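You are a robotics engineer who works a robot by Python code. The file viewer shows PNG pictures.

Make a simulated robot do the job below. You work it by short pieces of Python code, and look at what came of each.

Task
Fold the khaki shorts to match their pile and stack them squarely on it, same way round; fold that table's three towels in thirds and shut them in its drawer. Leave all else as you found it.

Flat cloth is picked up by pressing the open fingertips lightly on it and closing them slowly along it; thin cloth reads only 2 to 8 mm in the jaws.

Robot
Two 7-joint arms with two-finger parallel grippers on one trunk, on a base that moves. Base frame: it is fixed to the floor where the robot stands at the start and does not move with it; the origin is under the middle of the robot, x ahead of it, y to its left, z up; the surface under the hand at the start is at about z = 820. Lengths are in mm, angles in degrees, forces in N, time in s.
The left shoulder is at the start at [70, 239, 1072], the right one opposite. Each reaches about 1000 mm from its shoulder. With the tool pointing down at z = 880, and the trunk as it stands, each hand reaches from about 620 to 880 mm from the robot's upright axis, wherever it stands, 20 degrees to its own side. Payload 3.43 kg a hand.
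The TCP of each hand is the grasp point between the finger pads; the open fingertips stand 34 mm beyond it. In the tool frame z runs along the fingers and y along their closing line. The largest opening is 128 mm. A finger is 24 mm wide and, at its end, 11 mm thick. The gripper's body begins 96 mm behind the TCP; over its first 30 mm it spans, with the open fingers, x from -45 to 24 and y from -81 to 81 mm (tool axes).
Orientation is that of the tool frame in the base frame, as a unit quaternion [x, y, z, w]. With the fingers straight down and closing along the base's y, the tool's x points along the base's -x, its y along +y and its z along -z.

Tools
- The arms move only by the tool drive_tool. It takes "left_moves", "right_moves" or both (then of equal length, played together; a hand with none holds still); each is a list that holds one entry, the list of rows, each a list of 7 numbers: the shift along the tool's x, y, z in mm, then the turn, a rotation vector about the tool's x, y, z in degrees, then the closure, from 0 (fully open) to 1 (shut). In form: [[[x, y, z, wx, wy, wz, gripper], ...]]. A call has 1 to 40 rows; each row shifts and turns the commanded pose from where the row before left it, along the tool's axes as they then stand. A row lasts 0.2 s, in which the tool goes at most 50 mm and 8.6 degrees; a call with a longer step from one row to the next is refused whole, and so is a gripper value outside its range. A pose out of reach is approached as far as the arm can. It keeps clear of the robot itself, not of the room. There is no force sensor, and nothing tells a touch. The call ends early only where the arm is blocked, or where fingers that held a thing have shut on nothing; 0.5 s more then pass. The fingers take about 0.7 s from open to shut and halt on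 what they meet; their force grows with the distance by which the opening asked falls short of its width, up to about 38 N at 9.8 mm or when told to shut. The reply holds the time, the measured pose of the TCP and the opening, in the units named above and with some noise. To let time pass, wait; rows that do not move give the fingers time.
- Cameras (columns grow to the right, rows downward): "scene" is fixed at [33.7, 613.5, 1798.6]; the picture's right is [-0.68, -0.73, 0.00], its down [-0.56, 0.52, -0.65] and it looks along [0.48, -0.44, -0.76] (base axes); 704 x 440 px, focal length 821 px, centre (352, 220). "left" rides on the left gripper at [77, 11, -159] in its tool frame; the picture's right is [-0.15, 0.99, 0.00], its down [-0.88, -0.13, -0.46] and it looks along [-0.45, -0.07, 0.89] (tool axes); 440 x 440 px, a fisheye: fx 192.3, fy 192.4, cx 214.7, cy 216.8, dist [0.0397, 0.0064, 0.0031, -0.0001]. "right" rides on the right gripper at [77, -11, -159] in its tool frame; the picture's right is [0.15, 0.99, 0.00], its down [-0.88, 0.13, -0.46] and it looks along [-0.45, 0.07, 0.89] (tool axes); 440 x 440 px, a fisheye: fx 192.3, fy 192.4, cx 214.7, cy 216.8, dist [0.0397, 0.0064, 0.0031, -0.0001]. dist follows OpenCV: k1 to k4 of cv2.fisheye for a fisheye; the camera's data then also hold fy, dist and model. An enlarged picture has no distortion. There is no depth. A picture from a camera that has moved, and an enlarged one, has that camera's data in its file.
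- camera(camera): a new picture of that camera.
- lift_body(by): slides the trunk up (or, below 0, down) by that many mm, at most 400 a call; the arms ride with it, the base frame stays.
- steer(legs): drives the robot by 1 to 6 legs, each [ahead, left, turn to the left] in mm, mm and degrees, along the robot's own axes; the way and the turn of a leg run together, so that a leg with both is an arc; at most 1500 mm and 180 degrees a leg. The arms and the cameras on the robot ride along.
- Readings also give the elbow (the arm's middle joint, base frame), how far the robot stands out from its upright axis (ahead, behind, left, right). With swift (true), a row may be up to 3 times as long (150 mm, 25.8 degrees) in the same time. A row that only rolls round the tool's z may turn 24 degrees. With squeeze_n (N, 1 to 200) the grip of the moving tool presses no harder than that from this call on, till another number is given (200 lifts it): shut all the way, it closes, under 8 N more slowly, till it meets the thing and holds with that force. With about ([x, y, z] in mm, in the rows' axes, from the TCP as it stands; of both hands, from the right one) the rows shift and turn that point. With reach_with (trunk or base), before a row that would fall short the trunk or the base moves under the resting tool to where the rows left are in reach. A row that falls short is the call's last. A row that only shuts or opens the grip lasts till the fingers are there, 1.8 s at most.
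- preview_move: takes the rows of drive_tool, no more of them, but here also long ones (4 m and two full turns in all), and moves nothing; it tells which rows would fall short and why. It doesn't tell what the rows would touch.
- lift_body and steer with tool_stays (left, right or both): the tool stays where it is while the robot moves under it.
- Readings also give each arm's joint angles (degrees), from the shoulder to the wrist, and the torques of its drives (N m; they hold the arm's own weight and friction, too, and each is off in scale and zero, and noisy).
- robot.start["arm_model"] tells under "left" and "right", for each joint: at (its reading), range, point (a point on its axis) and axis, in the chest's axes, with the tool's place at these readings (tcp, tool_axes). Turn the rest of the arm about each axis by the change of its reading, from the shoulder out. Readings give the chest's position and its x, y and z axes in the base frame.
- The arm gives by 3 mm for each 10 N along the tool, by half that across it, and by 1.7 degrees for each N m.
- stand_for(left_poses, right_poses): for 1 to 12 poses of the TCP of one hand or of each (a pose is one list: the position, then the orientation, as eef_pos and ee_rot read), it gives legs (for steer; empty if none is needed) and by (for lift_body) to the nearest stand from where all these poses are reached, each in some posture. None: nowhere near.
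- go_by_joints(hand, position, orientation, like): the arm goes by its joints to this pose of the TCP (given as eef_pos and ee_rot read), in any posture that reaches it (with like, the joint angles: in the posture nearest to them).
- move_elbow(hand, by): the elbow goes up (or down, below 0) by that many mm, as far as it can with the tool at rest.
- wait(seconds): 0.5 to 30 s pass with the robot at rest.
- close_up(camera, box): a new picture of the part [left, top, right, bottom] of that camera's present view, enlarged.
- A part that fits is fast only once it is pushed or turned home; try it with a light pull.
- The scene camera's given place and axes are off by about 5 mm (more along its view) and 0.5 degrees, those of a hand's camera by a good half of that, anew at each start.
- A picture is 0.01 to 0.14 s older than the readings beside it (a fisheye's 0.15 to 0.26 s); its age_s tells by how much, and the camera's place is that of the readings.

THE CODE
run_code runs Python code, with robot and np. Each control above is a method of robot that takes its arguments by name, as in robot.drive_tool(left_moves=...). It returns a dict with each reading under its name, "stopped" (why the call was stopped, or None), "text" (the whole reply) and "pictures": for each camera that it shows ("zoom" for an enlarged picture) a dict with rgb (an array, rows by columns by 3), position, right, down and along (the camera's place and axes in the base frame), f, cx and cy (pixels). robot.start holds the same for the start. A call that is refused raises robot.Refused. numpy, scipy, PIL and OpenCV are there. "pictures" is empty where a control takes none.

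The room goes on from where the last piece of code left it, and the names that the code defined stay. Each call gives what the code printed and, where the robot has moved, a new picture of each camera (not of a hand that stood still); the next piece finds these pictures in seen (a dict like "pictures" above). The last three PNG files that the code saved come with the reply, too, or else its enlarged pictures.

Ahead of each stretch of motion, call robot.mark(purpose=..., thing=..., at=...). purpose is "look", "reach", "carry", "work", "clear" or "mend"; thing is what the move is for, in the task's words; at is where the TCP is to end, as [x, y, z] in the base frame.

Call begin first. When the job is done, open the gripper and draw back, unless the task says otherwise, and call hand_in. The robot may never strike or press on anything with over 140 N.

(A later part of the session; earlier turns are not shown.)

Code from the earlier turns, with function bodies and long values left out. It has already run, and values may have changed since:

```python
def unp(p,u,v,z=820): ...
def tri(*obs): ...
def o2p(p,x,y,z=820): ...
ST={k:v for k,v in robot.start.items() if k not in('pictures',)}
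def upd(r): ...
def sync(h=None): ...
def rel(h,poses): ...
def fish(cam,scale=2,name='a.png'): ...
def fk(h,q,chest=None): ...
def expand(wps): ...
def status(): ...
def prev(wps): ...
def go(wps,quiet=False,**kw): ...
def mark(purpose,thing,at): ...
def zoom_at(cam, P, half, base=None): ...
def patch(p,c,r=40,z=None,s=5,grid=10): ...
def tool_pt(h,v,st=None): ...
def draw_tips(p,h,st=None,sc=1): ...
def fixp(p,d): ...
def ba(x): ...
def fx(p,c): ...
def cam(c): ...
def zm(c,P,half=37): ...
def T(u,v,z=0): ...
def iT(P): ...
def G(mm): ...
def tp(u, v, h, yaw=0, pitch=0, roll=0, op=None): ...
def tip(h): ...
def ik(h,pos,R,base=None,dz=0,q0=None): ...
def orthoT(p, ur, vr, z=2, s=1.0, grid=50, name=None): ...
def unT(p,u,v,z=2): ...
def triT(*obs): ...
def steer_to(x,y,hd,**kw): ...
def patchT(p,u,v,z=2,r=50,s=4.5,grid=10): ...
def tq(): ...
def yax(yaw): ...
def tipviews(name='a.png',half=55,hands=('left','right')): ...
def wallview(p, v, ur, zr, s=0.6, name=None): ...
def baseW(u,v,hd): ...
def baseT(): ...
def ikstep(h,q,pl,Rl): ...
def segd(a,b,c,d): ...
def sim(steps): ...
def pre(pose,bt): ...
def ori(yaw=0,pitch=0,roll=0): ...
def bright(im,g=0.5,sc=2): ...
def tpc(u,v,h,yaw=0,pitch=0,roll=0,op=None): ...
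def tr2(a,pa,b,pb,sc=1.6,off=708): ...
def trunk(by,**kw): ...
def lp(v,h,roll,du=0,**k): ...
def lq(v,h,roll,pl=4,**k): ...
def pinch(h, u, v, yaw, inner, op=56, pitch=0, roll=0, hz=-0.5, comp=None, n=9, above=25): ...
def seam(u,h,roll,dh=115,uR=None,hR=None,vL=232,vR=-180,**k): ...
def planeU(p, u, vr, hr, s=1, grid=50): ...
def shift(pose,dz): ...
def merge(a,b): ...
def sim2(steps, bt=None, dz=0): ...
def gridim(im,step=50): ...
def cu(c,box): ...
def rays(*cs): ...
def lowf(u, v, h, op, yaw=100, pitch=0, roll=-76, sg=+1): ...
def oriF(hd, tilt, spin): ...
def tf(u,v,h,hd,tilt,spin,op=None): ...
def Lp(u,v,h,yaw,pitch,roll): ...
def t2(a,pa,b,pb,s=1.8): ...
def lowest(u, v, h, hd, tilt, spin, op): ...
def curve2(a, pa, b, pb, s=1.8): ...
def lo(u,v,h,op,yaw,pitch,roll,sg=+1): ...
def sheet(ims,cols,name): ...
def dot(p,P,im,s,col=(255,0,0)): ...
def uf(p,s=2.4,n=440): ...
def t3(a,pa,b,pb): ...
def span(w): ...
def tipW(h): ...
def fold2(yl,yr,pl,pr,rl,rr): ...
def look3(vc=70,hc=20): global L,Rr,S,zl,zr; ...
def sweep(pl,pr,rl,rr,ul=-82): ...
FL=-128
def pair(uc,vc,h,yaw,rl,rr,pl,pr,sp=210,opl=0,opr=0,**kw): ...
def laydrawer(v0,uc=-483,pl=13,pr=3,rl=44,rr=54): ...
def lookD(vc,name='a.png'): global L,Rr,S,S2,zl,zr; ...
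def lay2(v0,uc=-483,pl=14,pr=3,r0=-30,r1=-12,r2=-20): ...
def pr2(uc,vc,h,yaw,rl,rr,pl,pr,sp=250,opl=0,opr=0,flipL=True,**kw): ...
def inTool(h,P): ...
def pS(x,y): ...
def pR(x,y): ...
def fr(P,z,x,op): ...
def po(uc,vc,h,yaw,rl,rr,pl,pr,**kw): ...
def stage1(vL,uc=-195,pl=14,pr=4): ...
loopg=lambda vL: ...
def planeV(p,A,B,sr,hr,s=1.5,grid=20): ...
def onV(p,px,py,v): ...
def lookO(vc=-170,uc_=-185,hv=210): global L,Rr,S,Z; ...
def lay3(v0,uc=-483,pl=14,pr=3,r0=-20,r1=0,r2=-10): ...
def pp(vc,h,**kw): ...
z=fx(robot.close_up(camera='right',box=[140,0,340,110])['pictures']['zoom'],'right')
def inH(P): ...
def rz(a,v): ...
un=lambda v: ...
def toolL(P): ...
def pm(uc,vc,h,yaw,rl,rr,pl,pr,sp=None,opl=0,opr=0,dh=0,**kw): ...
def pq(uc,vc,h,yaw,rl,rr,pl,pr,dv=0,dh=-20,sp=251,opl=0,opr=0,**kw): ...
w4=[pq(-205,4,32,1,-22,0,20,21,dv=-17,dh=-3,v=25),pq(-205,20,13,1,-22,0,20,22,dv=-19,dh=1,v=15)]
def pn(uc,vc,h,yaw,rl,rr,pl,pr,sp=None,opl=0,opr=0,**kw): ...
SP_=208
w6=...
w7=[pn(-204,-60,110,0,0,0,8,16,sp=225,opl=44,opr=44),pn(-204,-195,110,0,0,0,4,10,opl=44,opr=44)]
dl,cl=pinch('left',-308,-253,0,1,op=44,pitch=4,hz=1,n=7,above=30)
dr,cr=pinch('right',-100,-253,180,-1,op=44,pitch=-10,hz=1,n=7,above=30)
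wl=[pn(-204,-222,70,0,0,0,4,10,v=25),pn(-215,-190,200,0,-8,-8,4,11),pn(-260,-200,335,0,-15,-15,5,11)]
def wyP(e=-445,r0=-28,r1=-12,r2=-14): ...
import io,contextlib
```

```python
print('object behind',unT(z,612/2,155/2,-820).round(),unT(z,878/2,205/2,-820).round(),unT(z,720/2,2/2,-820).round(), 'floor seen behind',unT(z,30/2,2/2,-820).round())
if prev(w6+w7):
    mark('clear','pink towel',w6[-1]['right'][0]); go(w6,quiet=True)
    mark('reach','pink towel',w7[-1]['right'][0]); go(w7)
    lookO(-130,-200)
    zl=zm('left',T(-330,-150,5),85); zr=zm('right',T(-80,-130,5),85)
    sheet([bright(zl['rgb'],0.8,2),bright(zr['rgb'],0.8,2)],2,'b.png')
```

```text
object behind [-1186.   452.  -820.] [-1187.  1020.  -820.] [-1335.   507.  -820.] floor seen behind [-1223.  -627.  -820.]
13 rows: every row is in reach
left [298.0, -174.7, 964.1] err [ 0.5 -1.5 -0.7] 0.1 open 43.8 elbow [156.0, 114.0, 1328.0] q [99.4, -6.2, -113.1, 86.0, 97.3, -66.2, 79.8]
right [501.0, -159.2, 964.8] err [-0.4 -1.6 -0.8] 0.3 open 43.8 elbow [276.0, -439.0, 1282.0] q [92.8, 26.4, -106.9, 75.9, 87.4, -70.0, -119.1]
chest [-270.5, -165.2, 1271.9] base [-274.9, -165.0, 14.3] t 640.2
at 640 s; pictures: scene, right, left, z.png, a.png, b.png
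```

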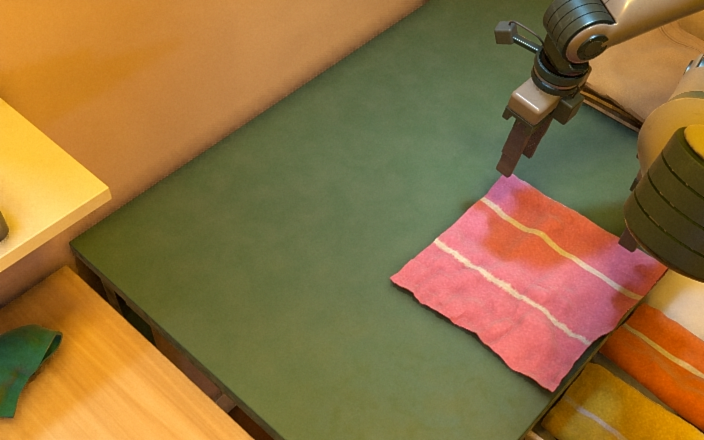

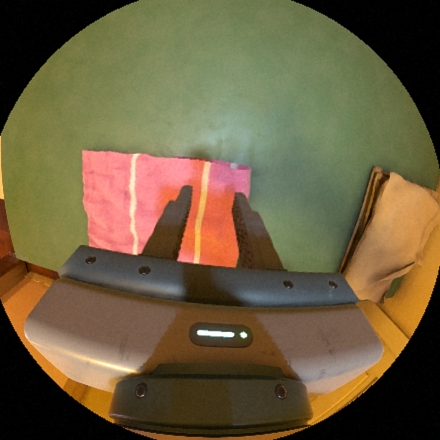

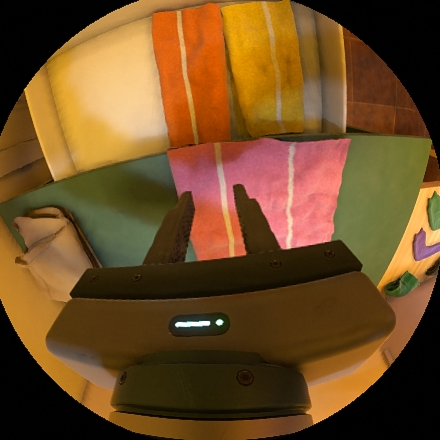

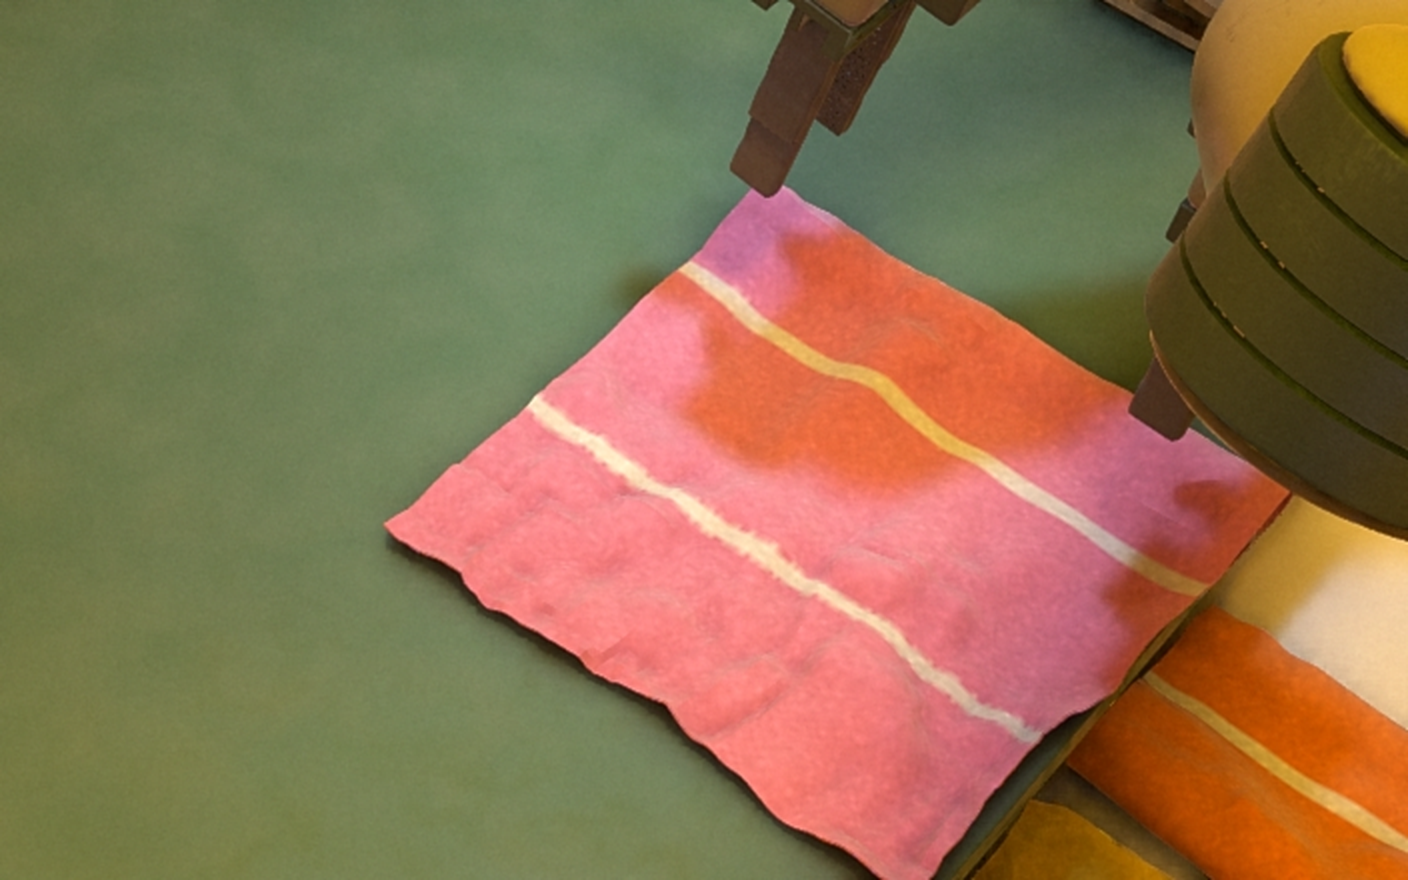

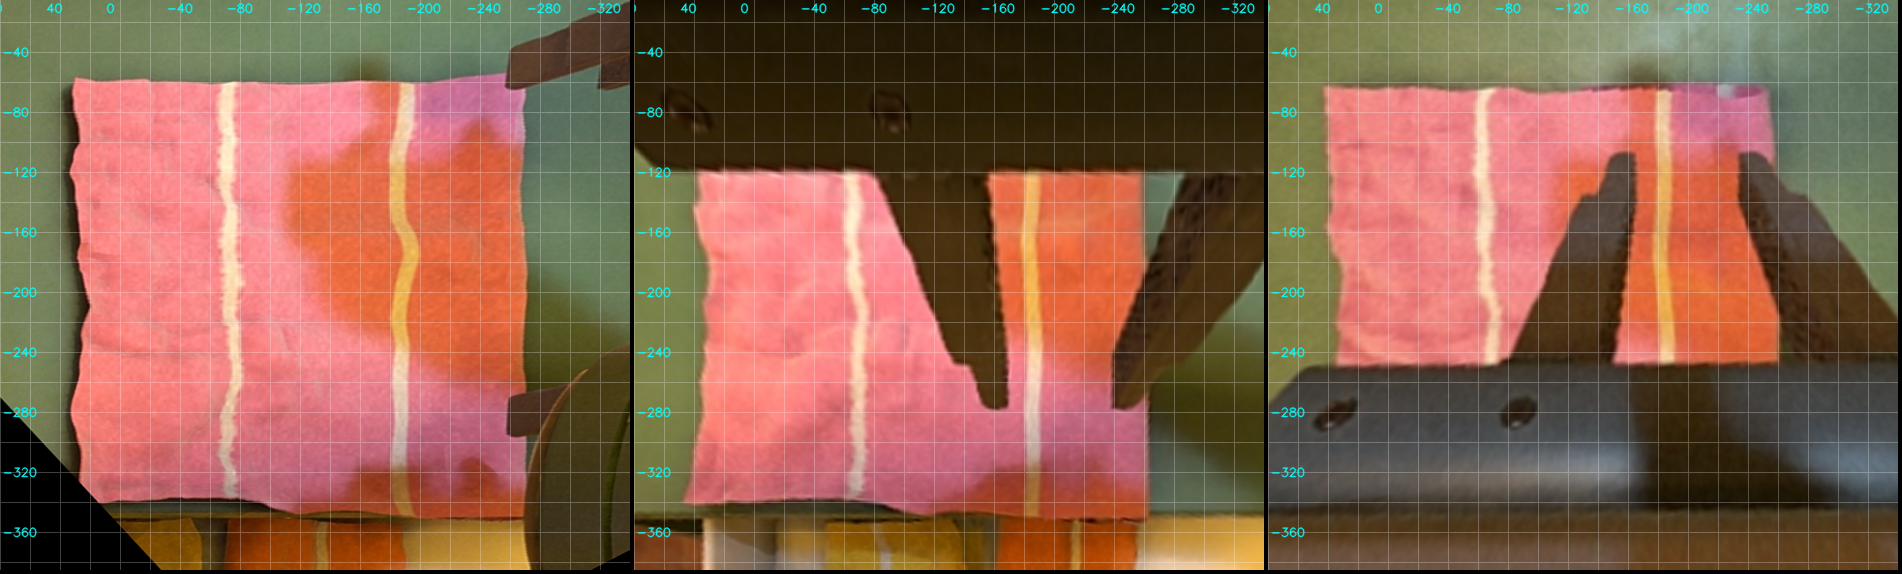

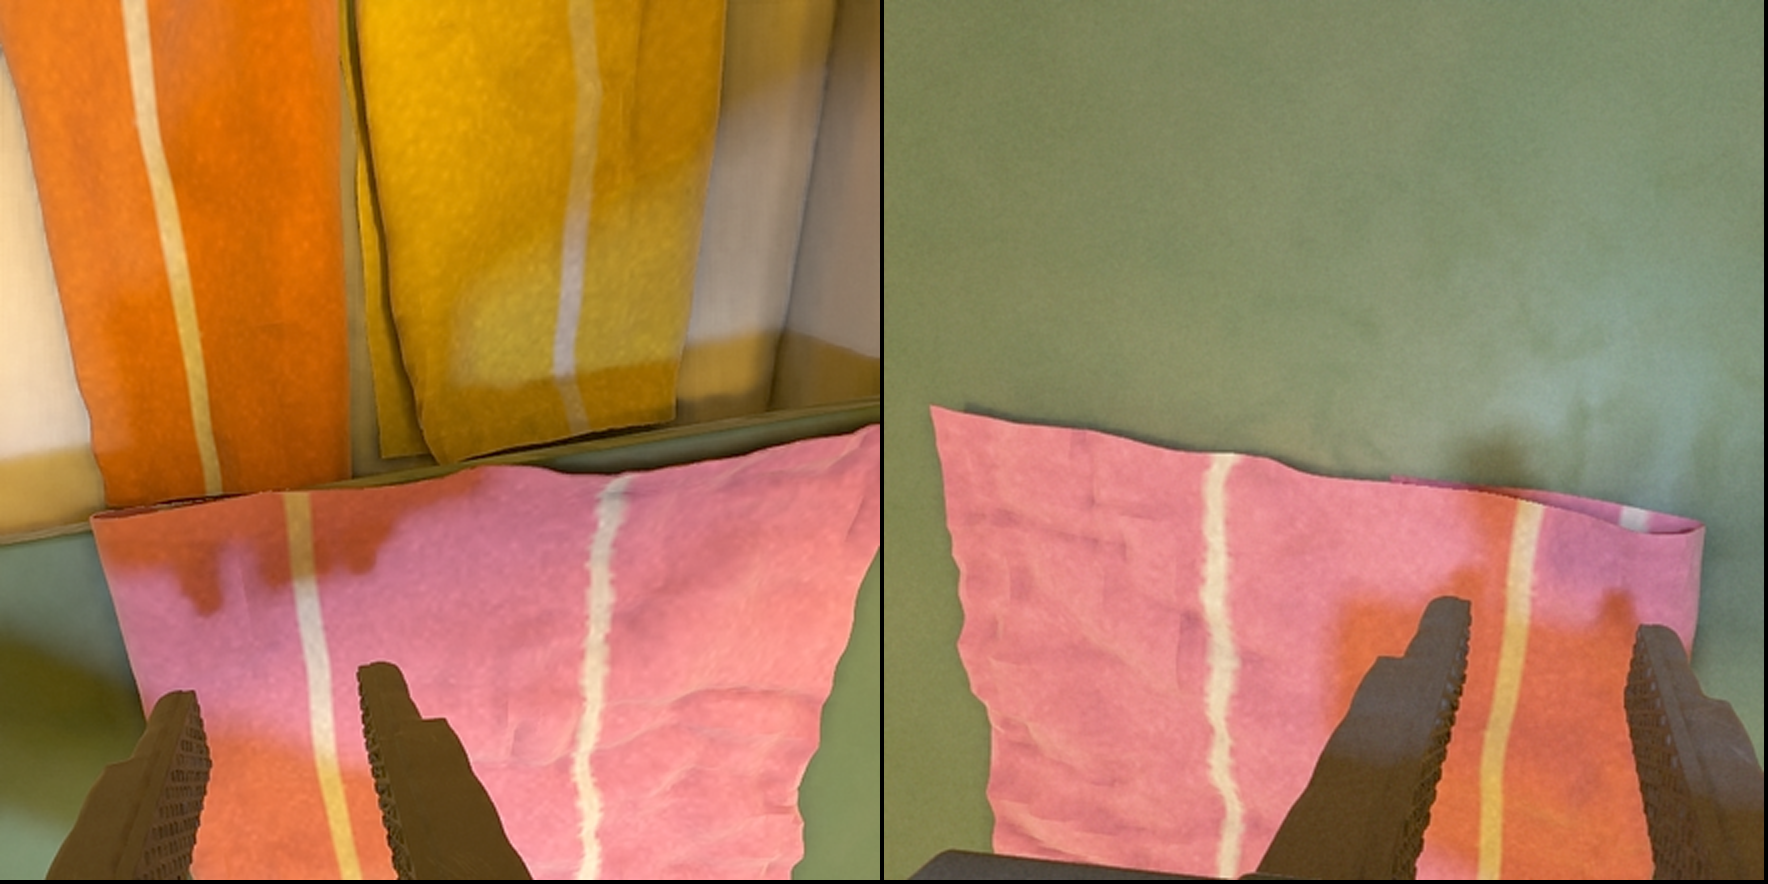

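```python
dl,cl=pinch('left',-309,-250,1,1,op=44,pitch=4,hz=1,n=7,above=30)
dr,cr=pinch('right',-103,-246,181,-1,op=44,pitch=-10,hz=1,n=7,above=30)
wd=merge(dl,dr); wc=merge(cl,cr); SP_=207
wl=[pn(-206,-218,70,1,0,0,4,10,v=25)]
if prev(wd+wc+wl):
    mark('reach','pink towel',wd[-1]['right'][0]); go(wd+wc)
    mark('carry','pink towel',wl[0]['right'][0]); go(wl)
    L=cam('left'); Rr=cam('right')
    zl=zm('left',T(-325,-200,50),60); zr=zm('right',T(-90,-200,50),60)
    sheet([bright(zl['rgb'],0.8,2),bright(zr['rgb'],0.8,2)],2,'b.png')
```

```text
17 rows: every row is in reach
left [299.5, -211.6, 856.3] err [ 0.5 -1.3  0. ] 0.2 open 2.6 elbow [160.0, 70.0, 1238.0] q [87.5, -12.3, -116.4, 75.8, 89.4, -63.6, 80.9]
right [500.2, -191.7, 857.5] err [-0.4 -0.9  0.4] 0.5 open 9.9 elbow [272.0, -449.0, 1223.0] q [84.7, 27.7, -110.1, 73.0, 82.9, -61.3, -121.4]
chest [-271.2, -166.1, 1270.2] base [-274.9, -165.0, 14.3] t 643.5
left [298.2, -197.7, 924.4] err [ 0.3  0.4 -0.4] 0.2 open 2.6 elbow [161.0, 93.0, 1287.0] q [93.9, -9.1, -112.6, 82.0, 92.8, -67.1, 81.7]
right [499.9, -178.4, 925.5] err [-0.6  0.6 -0.1] 0.5 open 9.6 elbow [274.0, -451.0, 1264.0] q [90.5, 28.1, -108.9, 76.5, 85.9, -66.3, -120.3]
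chest [-270.4, -165.5, 1270.5] base [-274.9, -165.0, 14.3] t 645.5
at 646 s; pictures: scene, right, left, b.png
```

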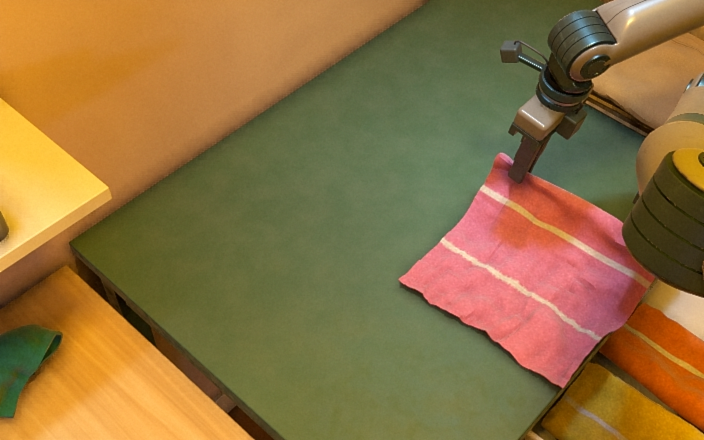

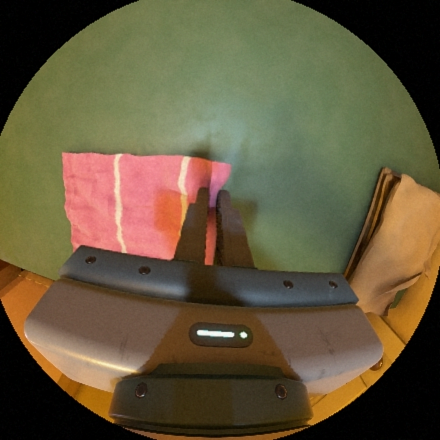

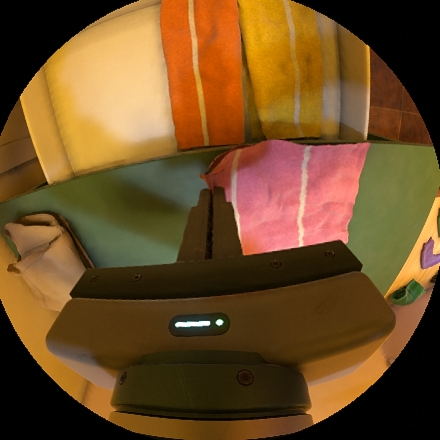

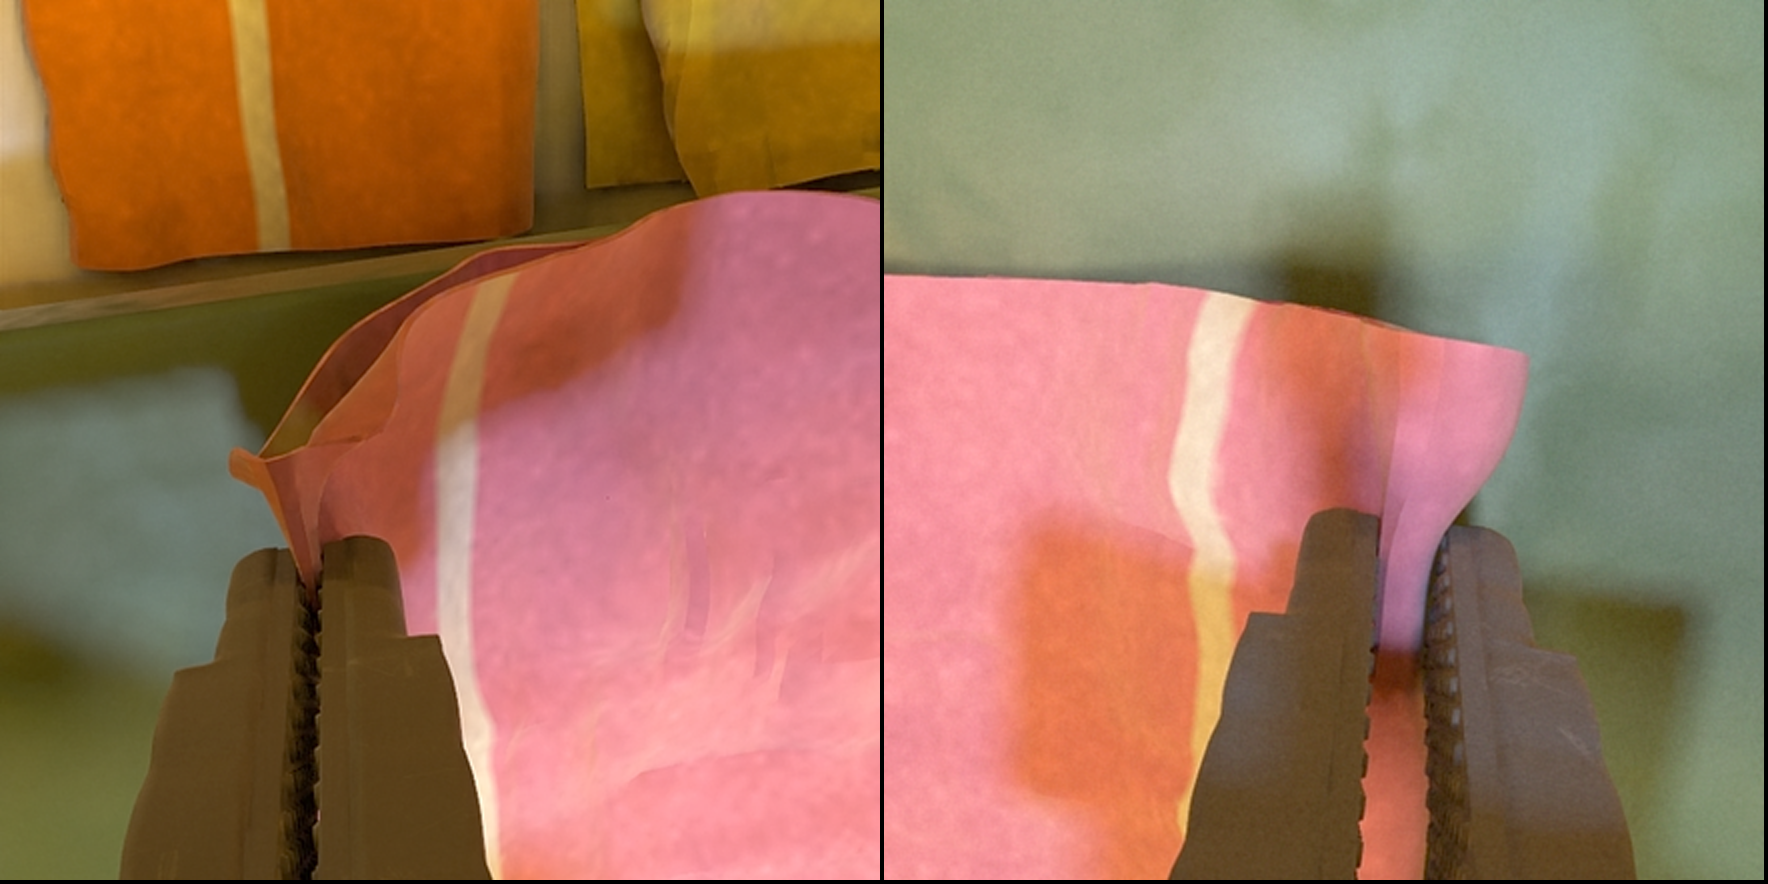

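```python
wl2=[pn(-215,-185,200,1,-8,-8,4,11),pn(-255,-215,338,1,-18,-18,5,11)]
wy=wyP()
if prev(wl2):
    mark('carry','pink towel',wy[0]['right'][0]); go(wl2)
    if ST['right_opening']>1.2 and ST['left_opening']>1.2:
        r=steer_to(*baseW(-1060,-310,6)); print(baseT())
        sim([('arms',wy[:1])])
        if not r['stopped'] and prev(wy[:1]): go(wy[:1])
        upd(robot.wait(seconds=0.5))
        L=cam('left'); Rr=cam('right')
        zl=zm('left',T(-620,-490,100),60); zr=zm('right',T(-360,-490,100),60)
        sheet([bright(zl['rgb'],0.7,2),bright(zr['rgb'],0.7,2)],2,'b.png')
```

```text
8 rows: every row is in reach
left [246.8, -189.4, 1191.2] err [-0.5 -0.9 -0.1] 0.4 open 2.3 elbow [113.0, 202.0, 1428.0] q [111.7, 7.0, -92.5, 100.6, 107.7, -68.3, 85.1]
right [449.3, -169.9, 1191.8] err [-0.6 -0.4 -0.2] 0.3 open 9.6 elbow [248.0, -410.0, 1430.0] q [114.3, 21.4, -107.9, 81.5, 95.8, -96.6, -117.4]
chest [-270.9, -164.8, 1269.8] base [-274.9, -165.0, 14.3] t 648.5
left [77.0, -403.9, 1190.9] err [0. 0. 0.] 0.0 open 2.3 elbow [-30.0, -5.0, 1428.0] q [111.7, 7.0, -92.5, 100.6, 107.7, -68.3, 85.1]
right [280.1, -397.7, 1191.4] err [0. 0. 0.] 0.0 open 9.6 elbow [63.0, -624.0, 1430.0] q [114.3, 21.4, -107.9, 81.5, 95.8, -96.6, -117.3]
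chest [-437.7, -344.6, 1269.8] base [-442.0, -342.4, 10.3] t 651.3
(np.float64(-1060.7), np.float64(-306.9), 5.9)
  gap 49 vmin -730 | l e0 q[113, 3, -93, 109, 97, -56, 107] el[-618, -37, 613] | r e0 q[117, 26, -112, 94, 94, -102, -116] el[-590, -665, 617]
3 rows: every row is in reach
left [31.1, -482.1, 1186.4] err [ 0.9 -1.4  0. ] 0.1 open 2.6 elbow [-27.0, -40.0, 1435.0] q [112.8, 2.3, -92.9, 108.8, 96.0, -55.5, 106.8]
right [235.8, -462.6, 1186.3] err [ 0.1 -1.2 -0.2] 0.2 open 9.6 elbow [50.0, -665.0, 1441.0] q [117.3, 26.6, -111.9, 94.9, 93.8, -101.6, -116.1]
chest [-438.7, -345.5, 1270.0] base [-442.0, -342.4, 10.3] t 653.5
at 655 s; pictures: scene, right, left, b.png
```

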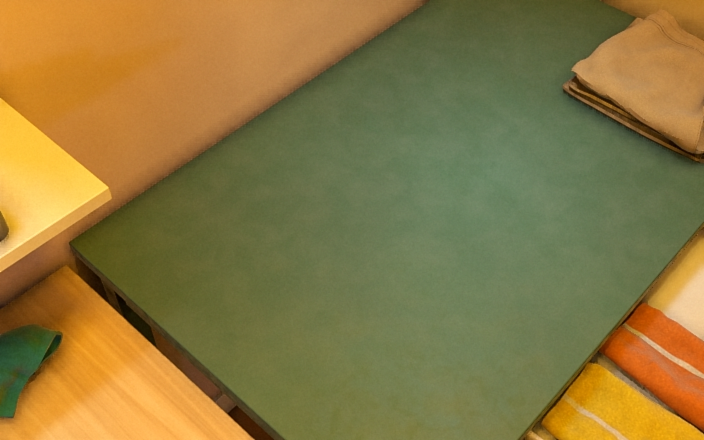

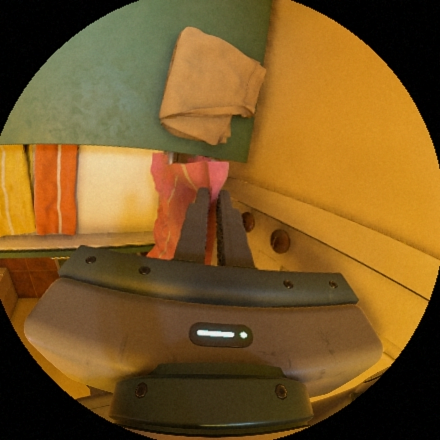

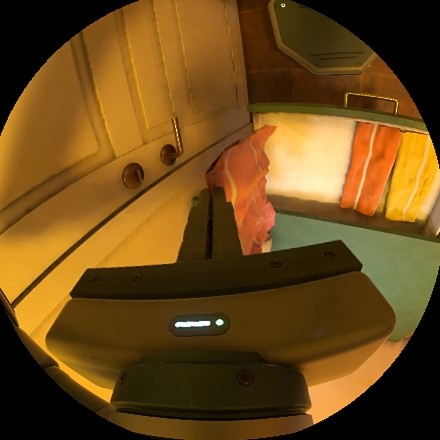

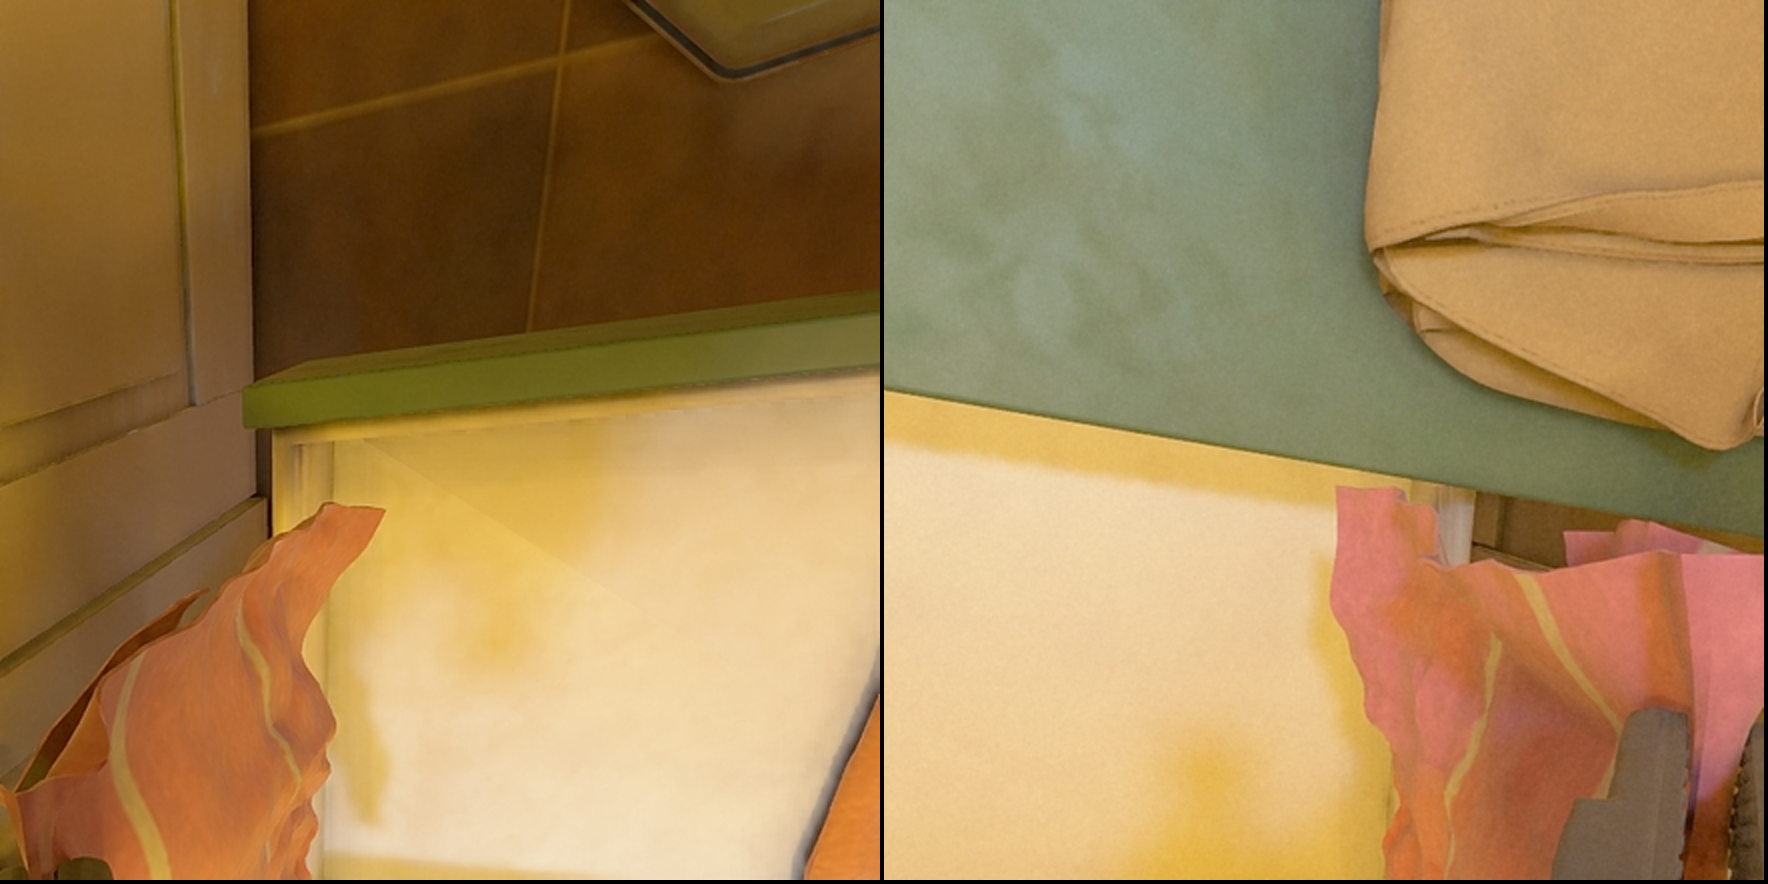

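```python
for h in (45,60,75): print(h,'near low',unT(zl,384/2,510/2,h).round(),unT(zl,325/2,505/2,h).round(),'mid',unT(zl,335/2,725/2,h).round(),'far low',unT(zr,453/2,487/2,h).round(),unT(zr,520/2,490/2,h).round(),'mid',unT(zr,505/2,780/2,h).round())
for h in (210,225,240): print(h,'A near',unT(zl,205/2,590/2,h).round(),'A far',unT(zr,680/2,532/2,h).round(),unT(zr,750/2,522/2,h).round())
print('table edge',unT(zr,300/2,433/2,0).round(),'front wall',unT(zl,500/2,425/2,-40).round())
print('top',unT(zl,5/2,790/2,335).round(),unT(zr,800/2,553/2,325).round())
```

```text
45 near low [-616. -491.   45.] [-619. -515.   45.] mid [-526. -508.   45.] far low [-354. -483.   45.] [-351. -509.   45.] mid [-470. -511.   45.]
60 near low [-619. -488.   60.] [-622. -512.   60.] mid [-531. -505.   60.] far low [-354. -480.   60.] [-351. -505.   60.] mid [-466. -507.   60.]
75 near low [-622. -486.   75.] [-624. -508.   75.] mid [-537. -501.   75.] far low [-354. -477.   75.] [-351. -501.   75.] mid [-462. -503.   75.]
210 A near [-628. -508.  210.] A far [-354. -511.  210.] [-348. -532.  210.]
225 A near [-632. -503.  225.] A far [-353. -505.  225.] [-348. -524.  225.]
240 A near [-636. -497.  240.] A far [-353. -499.  240.] [-348. -517.  240.]
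table edge [-344. -434.    0.] front wall [-632. -460.  -40.]
top [-622. -506.  335.] [-351. -488.  325.]
at 655 s; pictures: none, as the robot has not moved
```

```python
SP_=203; e=-445
wy=[pn(-491,-495,FL+305,1,-28,-28,8,9),pn(-491,-482,FL+263,0,-28,-28,8,9,v=25),pn(-488,e+77,FL+241,0,-20,-20,8,9,v=33),pn(-481,e+95,FL+219,0,-18,-18,8,9,v=30),pn(-482,e+150,FL+142,0,-12,-12,6,10,v=32)]
sim([('arms',wy)])
if prev(wy):
    mark('carry','pink towel',wy[-1]['right'][0]); go(wy)
    L=cam('left'); Rr=cam('right')
    zl=zm('left',T(-540,-370,FL+20),85); zr=zm('right',T(-440,-370,FL+20),85)
    sheet([bright(zl['rgb'],0.75,2),bright(zr['rgb'],0.75,2)],2,'b.png')
    sheet([orthoT(p,(-660,-280),(-580,-180),z=FL+4,s=2,grid=20) for p in(L,Rr)],2,'a.png')
```

```text
gap 65 vmin -730 | l e0 q[101, 0, -106, 112, 75, -47, 117] el[-591, -54, 520] | r e0 q[105, 25, -117, 97, 84, -92, -108] el[-560, -659, 534]
  gap 75 vmin -715 | l e0 q[97, 1, -109, 112, 70, -46, 117] el[-587, -43, 491] | r e0 q[101, 23, -118, 95, 82, -90, -105] el[-551, -643, 508]
  gap 77 vmin -691 | l e0 q[100, 11, -115, 120, 72, -48, 112] el[-599, 28, 510] | r e0 q[97, 14, -114, 87, 85, -86, -103] el[-538, -574, 483]
  gap 78 vmin -627 | l e0 q[99, 11, -117, 119, 71, -48, 110] el[-599, 33, 500] | r e0 q[94, 13, -113, 84, 84, -84, -103] el[-536, -563, 466]
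  gap 67 vmin -617 | l e0 q[94, 13, -124, 116, 68, -48, 106] el[-599, 45, 461] | r e0 q[87, 8, -113, 78, 79, -76, -101] el[-536, -530, 411]
14 rows: every row is in reach
left [29.8, -287.7, 868.3] err [ 1.  -0.5 -0. ] 0.1 open 2.3 elbow [-14.0, 45.0, 1279.0] q [93.8, 12.5, -123.5, 115.2, 67.8, -48.6, 105.8]
right [230.1, -272.5, 868.7] err [ 1.3 -0.7 -0.1] 0.2 open 9.6 elbow [94.0, -525.0, 1235.0] q [87.2, 8.8, -113.5, 78.1, 78.9, -75.5, -101.0]
chest [-438.5, -344.1, 1268.6] base [-442.0, -342.4, 10.3] t 659.4
at 660 s; pictures: scene, right, left, b.png, a.png
```

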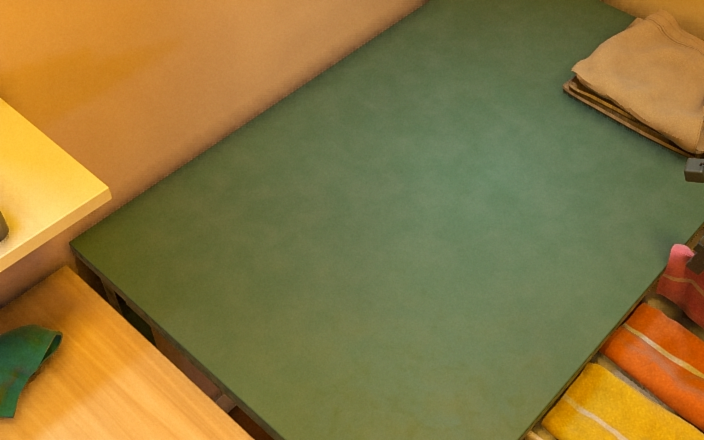

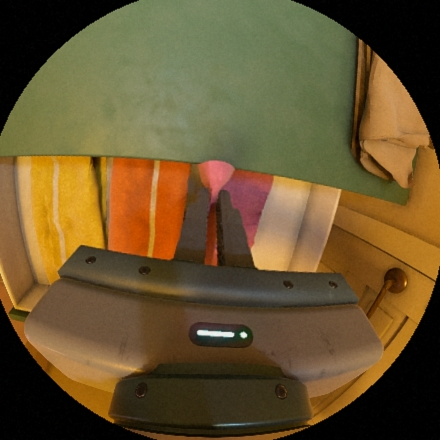

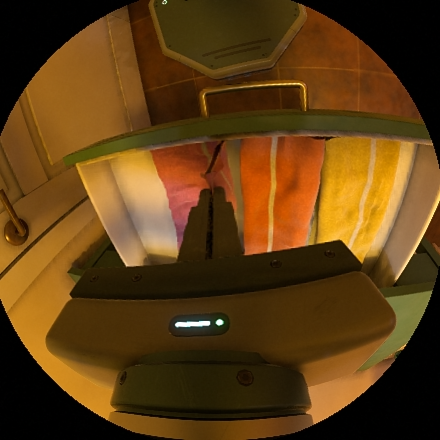

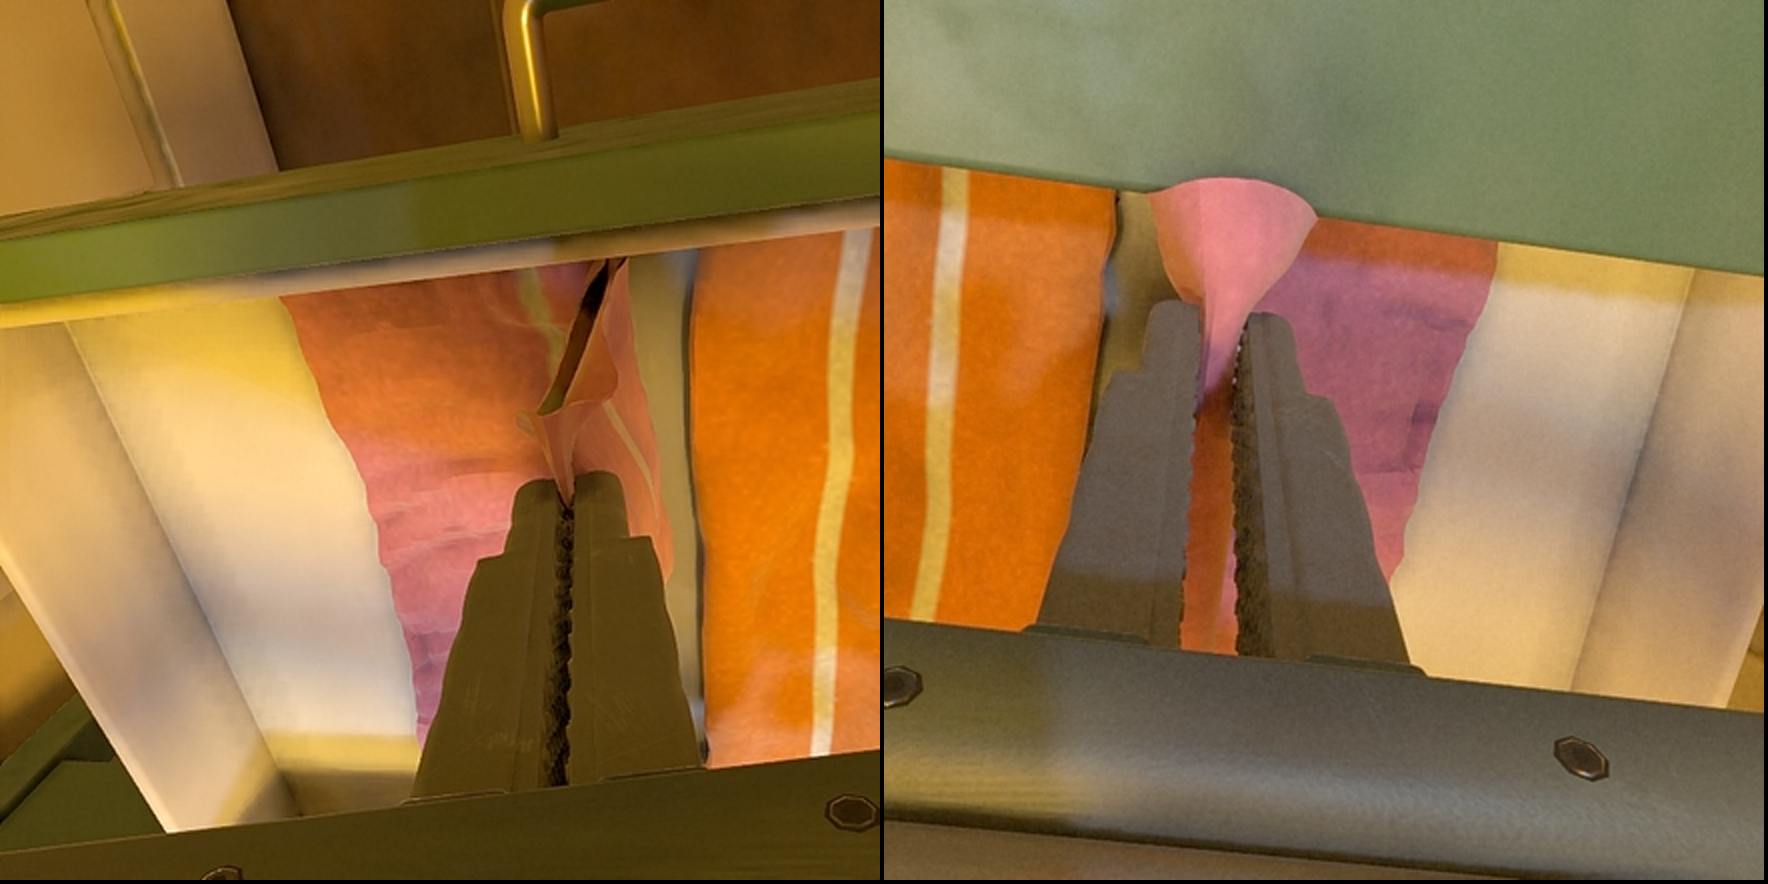

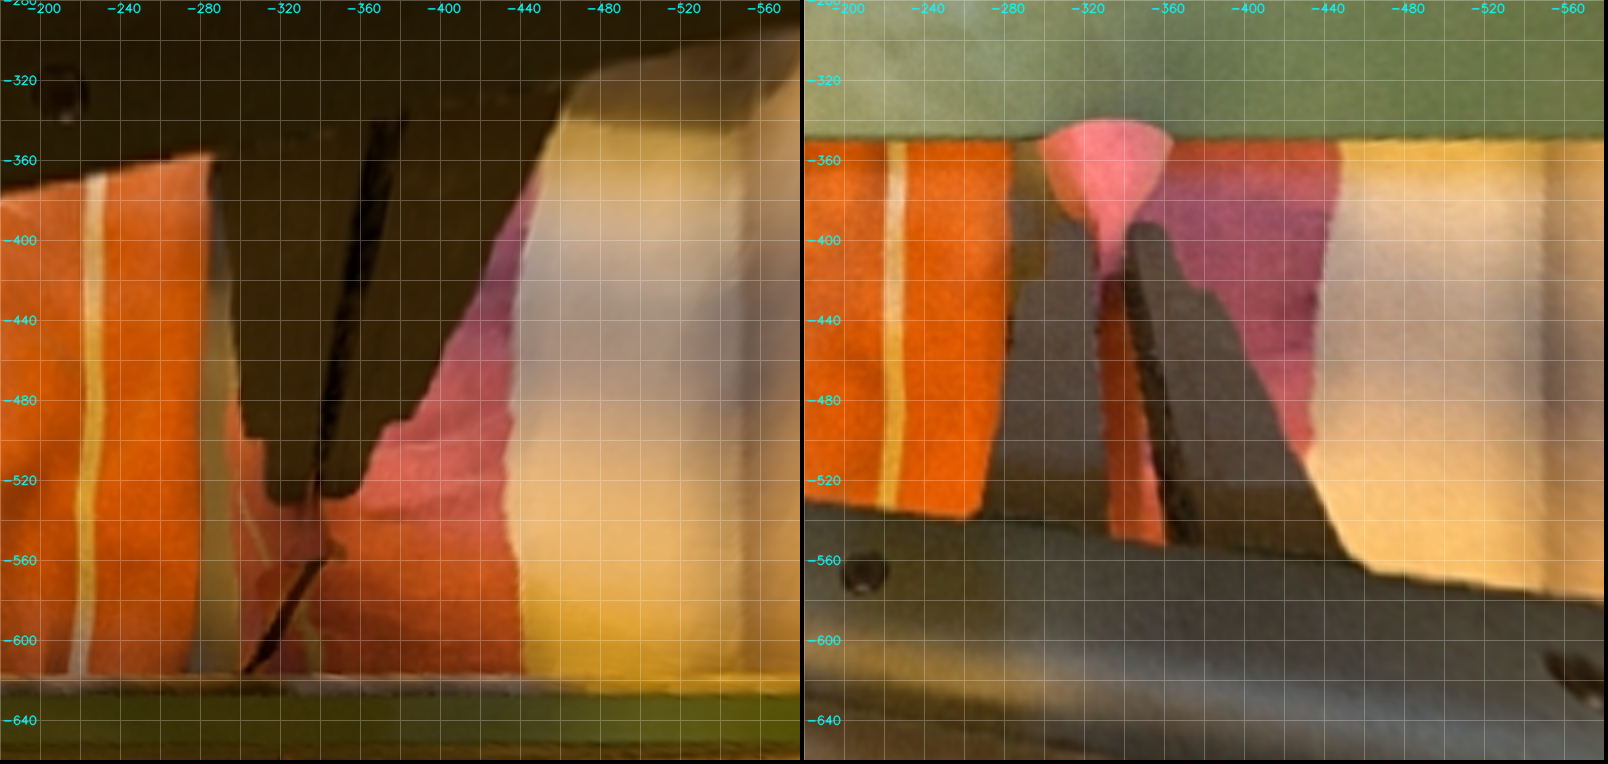

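```python
SP_=207
wz=[pn(-482,-330,FL+114,0,-12,-12,6,10,v=28),pn(-482,-386,FL+64,-0.5,-12,-12,5,10,v=28),pn(-482,-429,FL+22,-1,-12,-12,4,10,v=22)]
if prev(wz):
    mark('work','pink towel',wz[-1]['right'][0]); go(wz)
    L=cam('left'); Rr=cam('right'); S2=zm('scene',T(-380,-340,FL+10),60)
    zl=zm('left',T(-540,-370,FL+20),85); zr=zm('right',T(-440,-370,FL+20),85)
    sheet([bright(zl['rgb'],0.75,2),bright(zr['rgb'],0.75,2)],2,'b.png')
    sheet([orthoT(p,(-660,-280),(-580,-180),z=FL+12,s=1.6,grid=20) for p in(S2,L,Rr)],3,'a.png')
```

```text
8 rows: every row is in reach
left [39.5, -418.7, 748.7] err [1.3 0.3 0.7] 0.3 open 2.3 elbow [-1.0, -91.0, 1170.0] q [78.9, -5.8, -124.8, 90.5, 68.4, -46.1, 102.2]
right [242.6, -407.9, 749.0] err [ 1.3 -0.9  0.2] 0.2 open 9.6 elbow [84.0, -617.0, 1173.0] q [78.6, 20.5, -119.3, 78.7, 69.6, -64.1, -103.6]
chest [-438.5, -345.3, 1269.7] base [-442.0, -342.4, 10.3] t 662.3
at 662 s; pictures: scene, right, left, b.png, a.png
```

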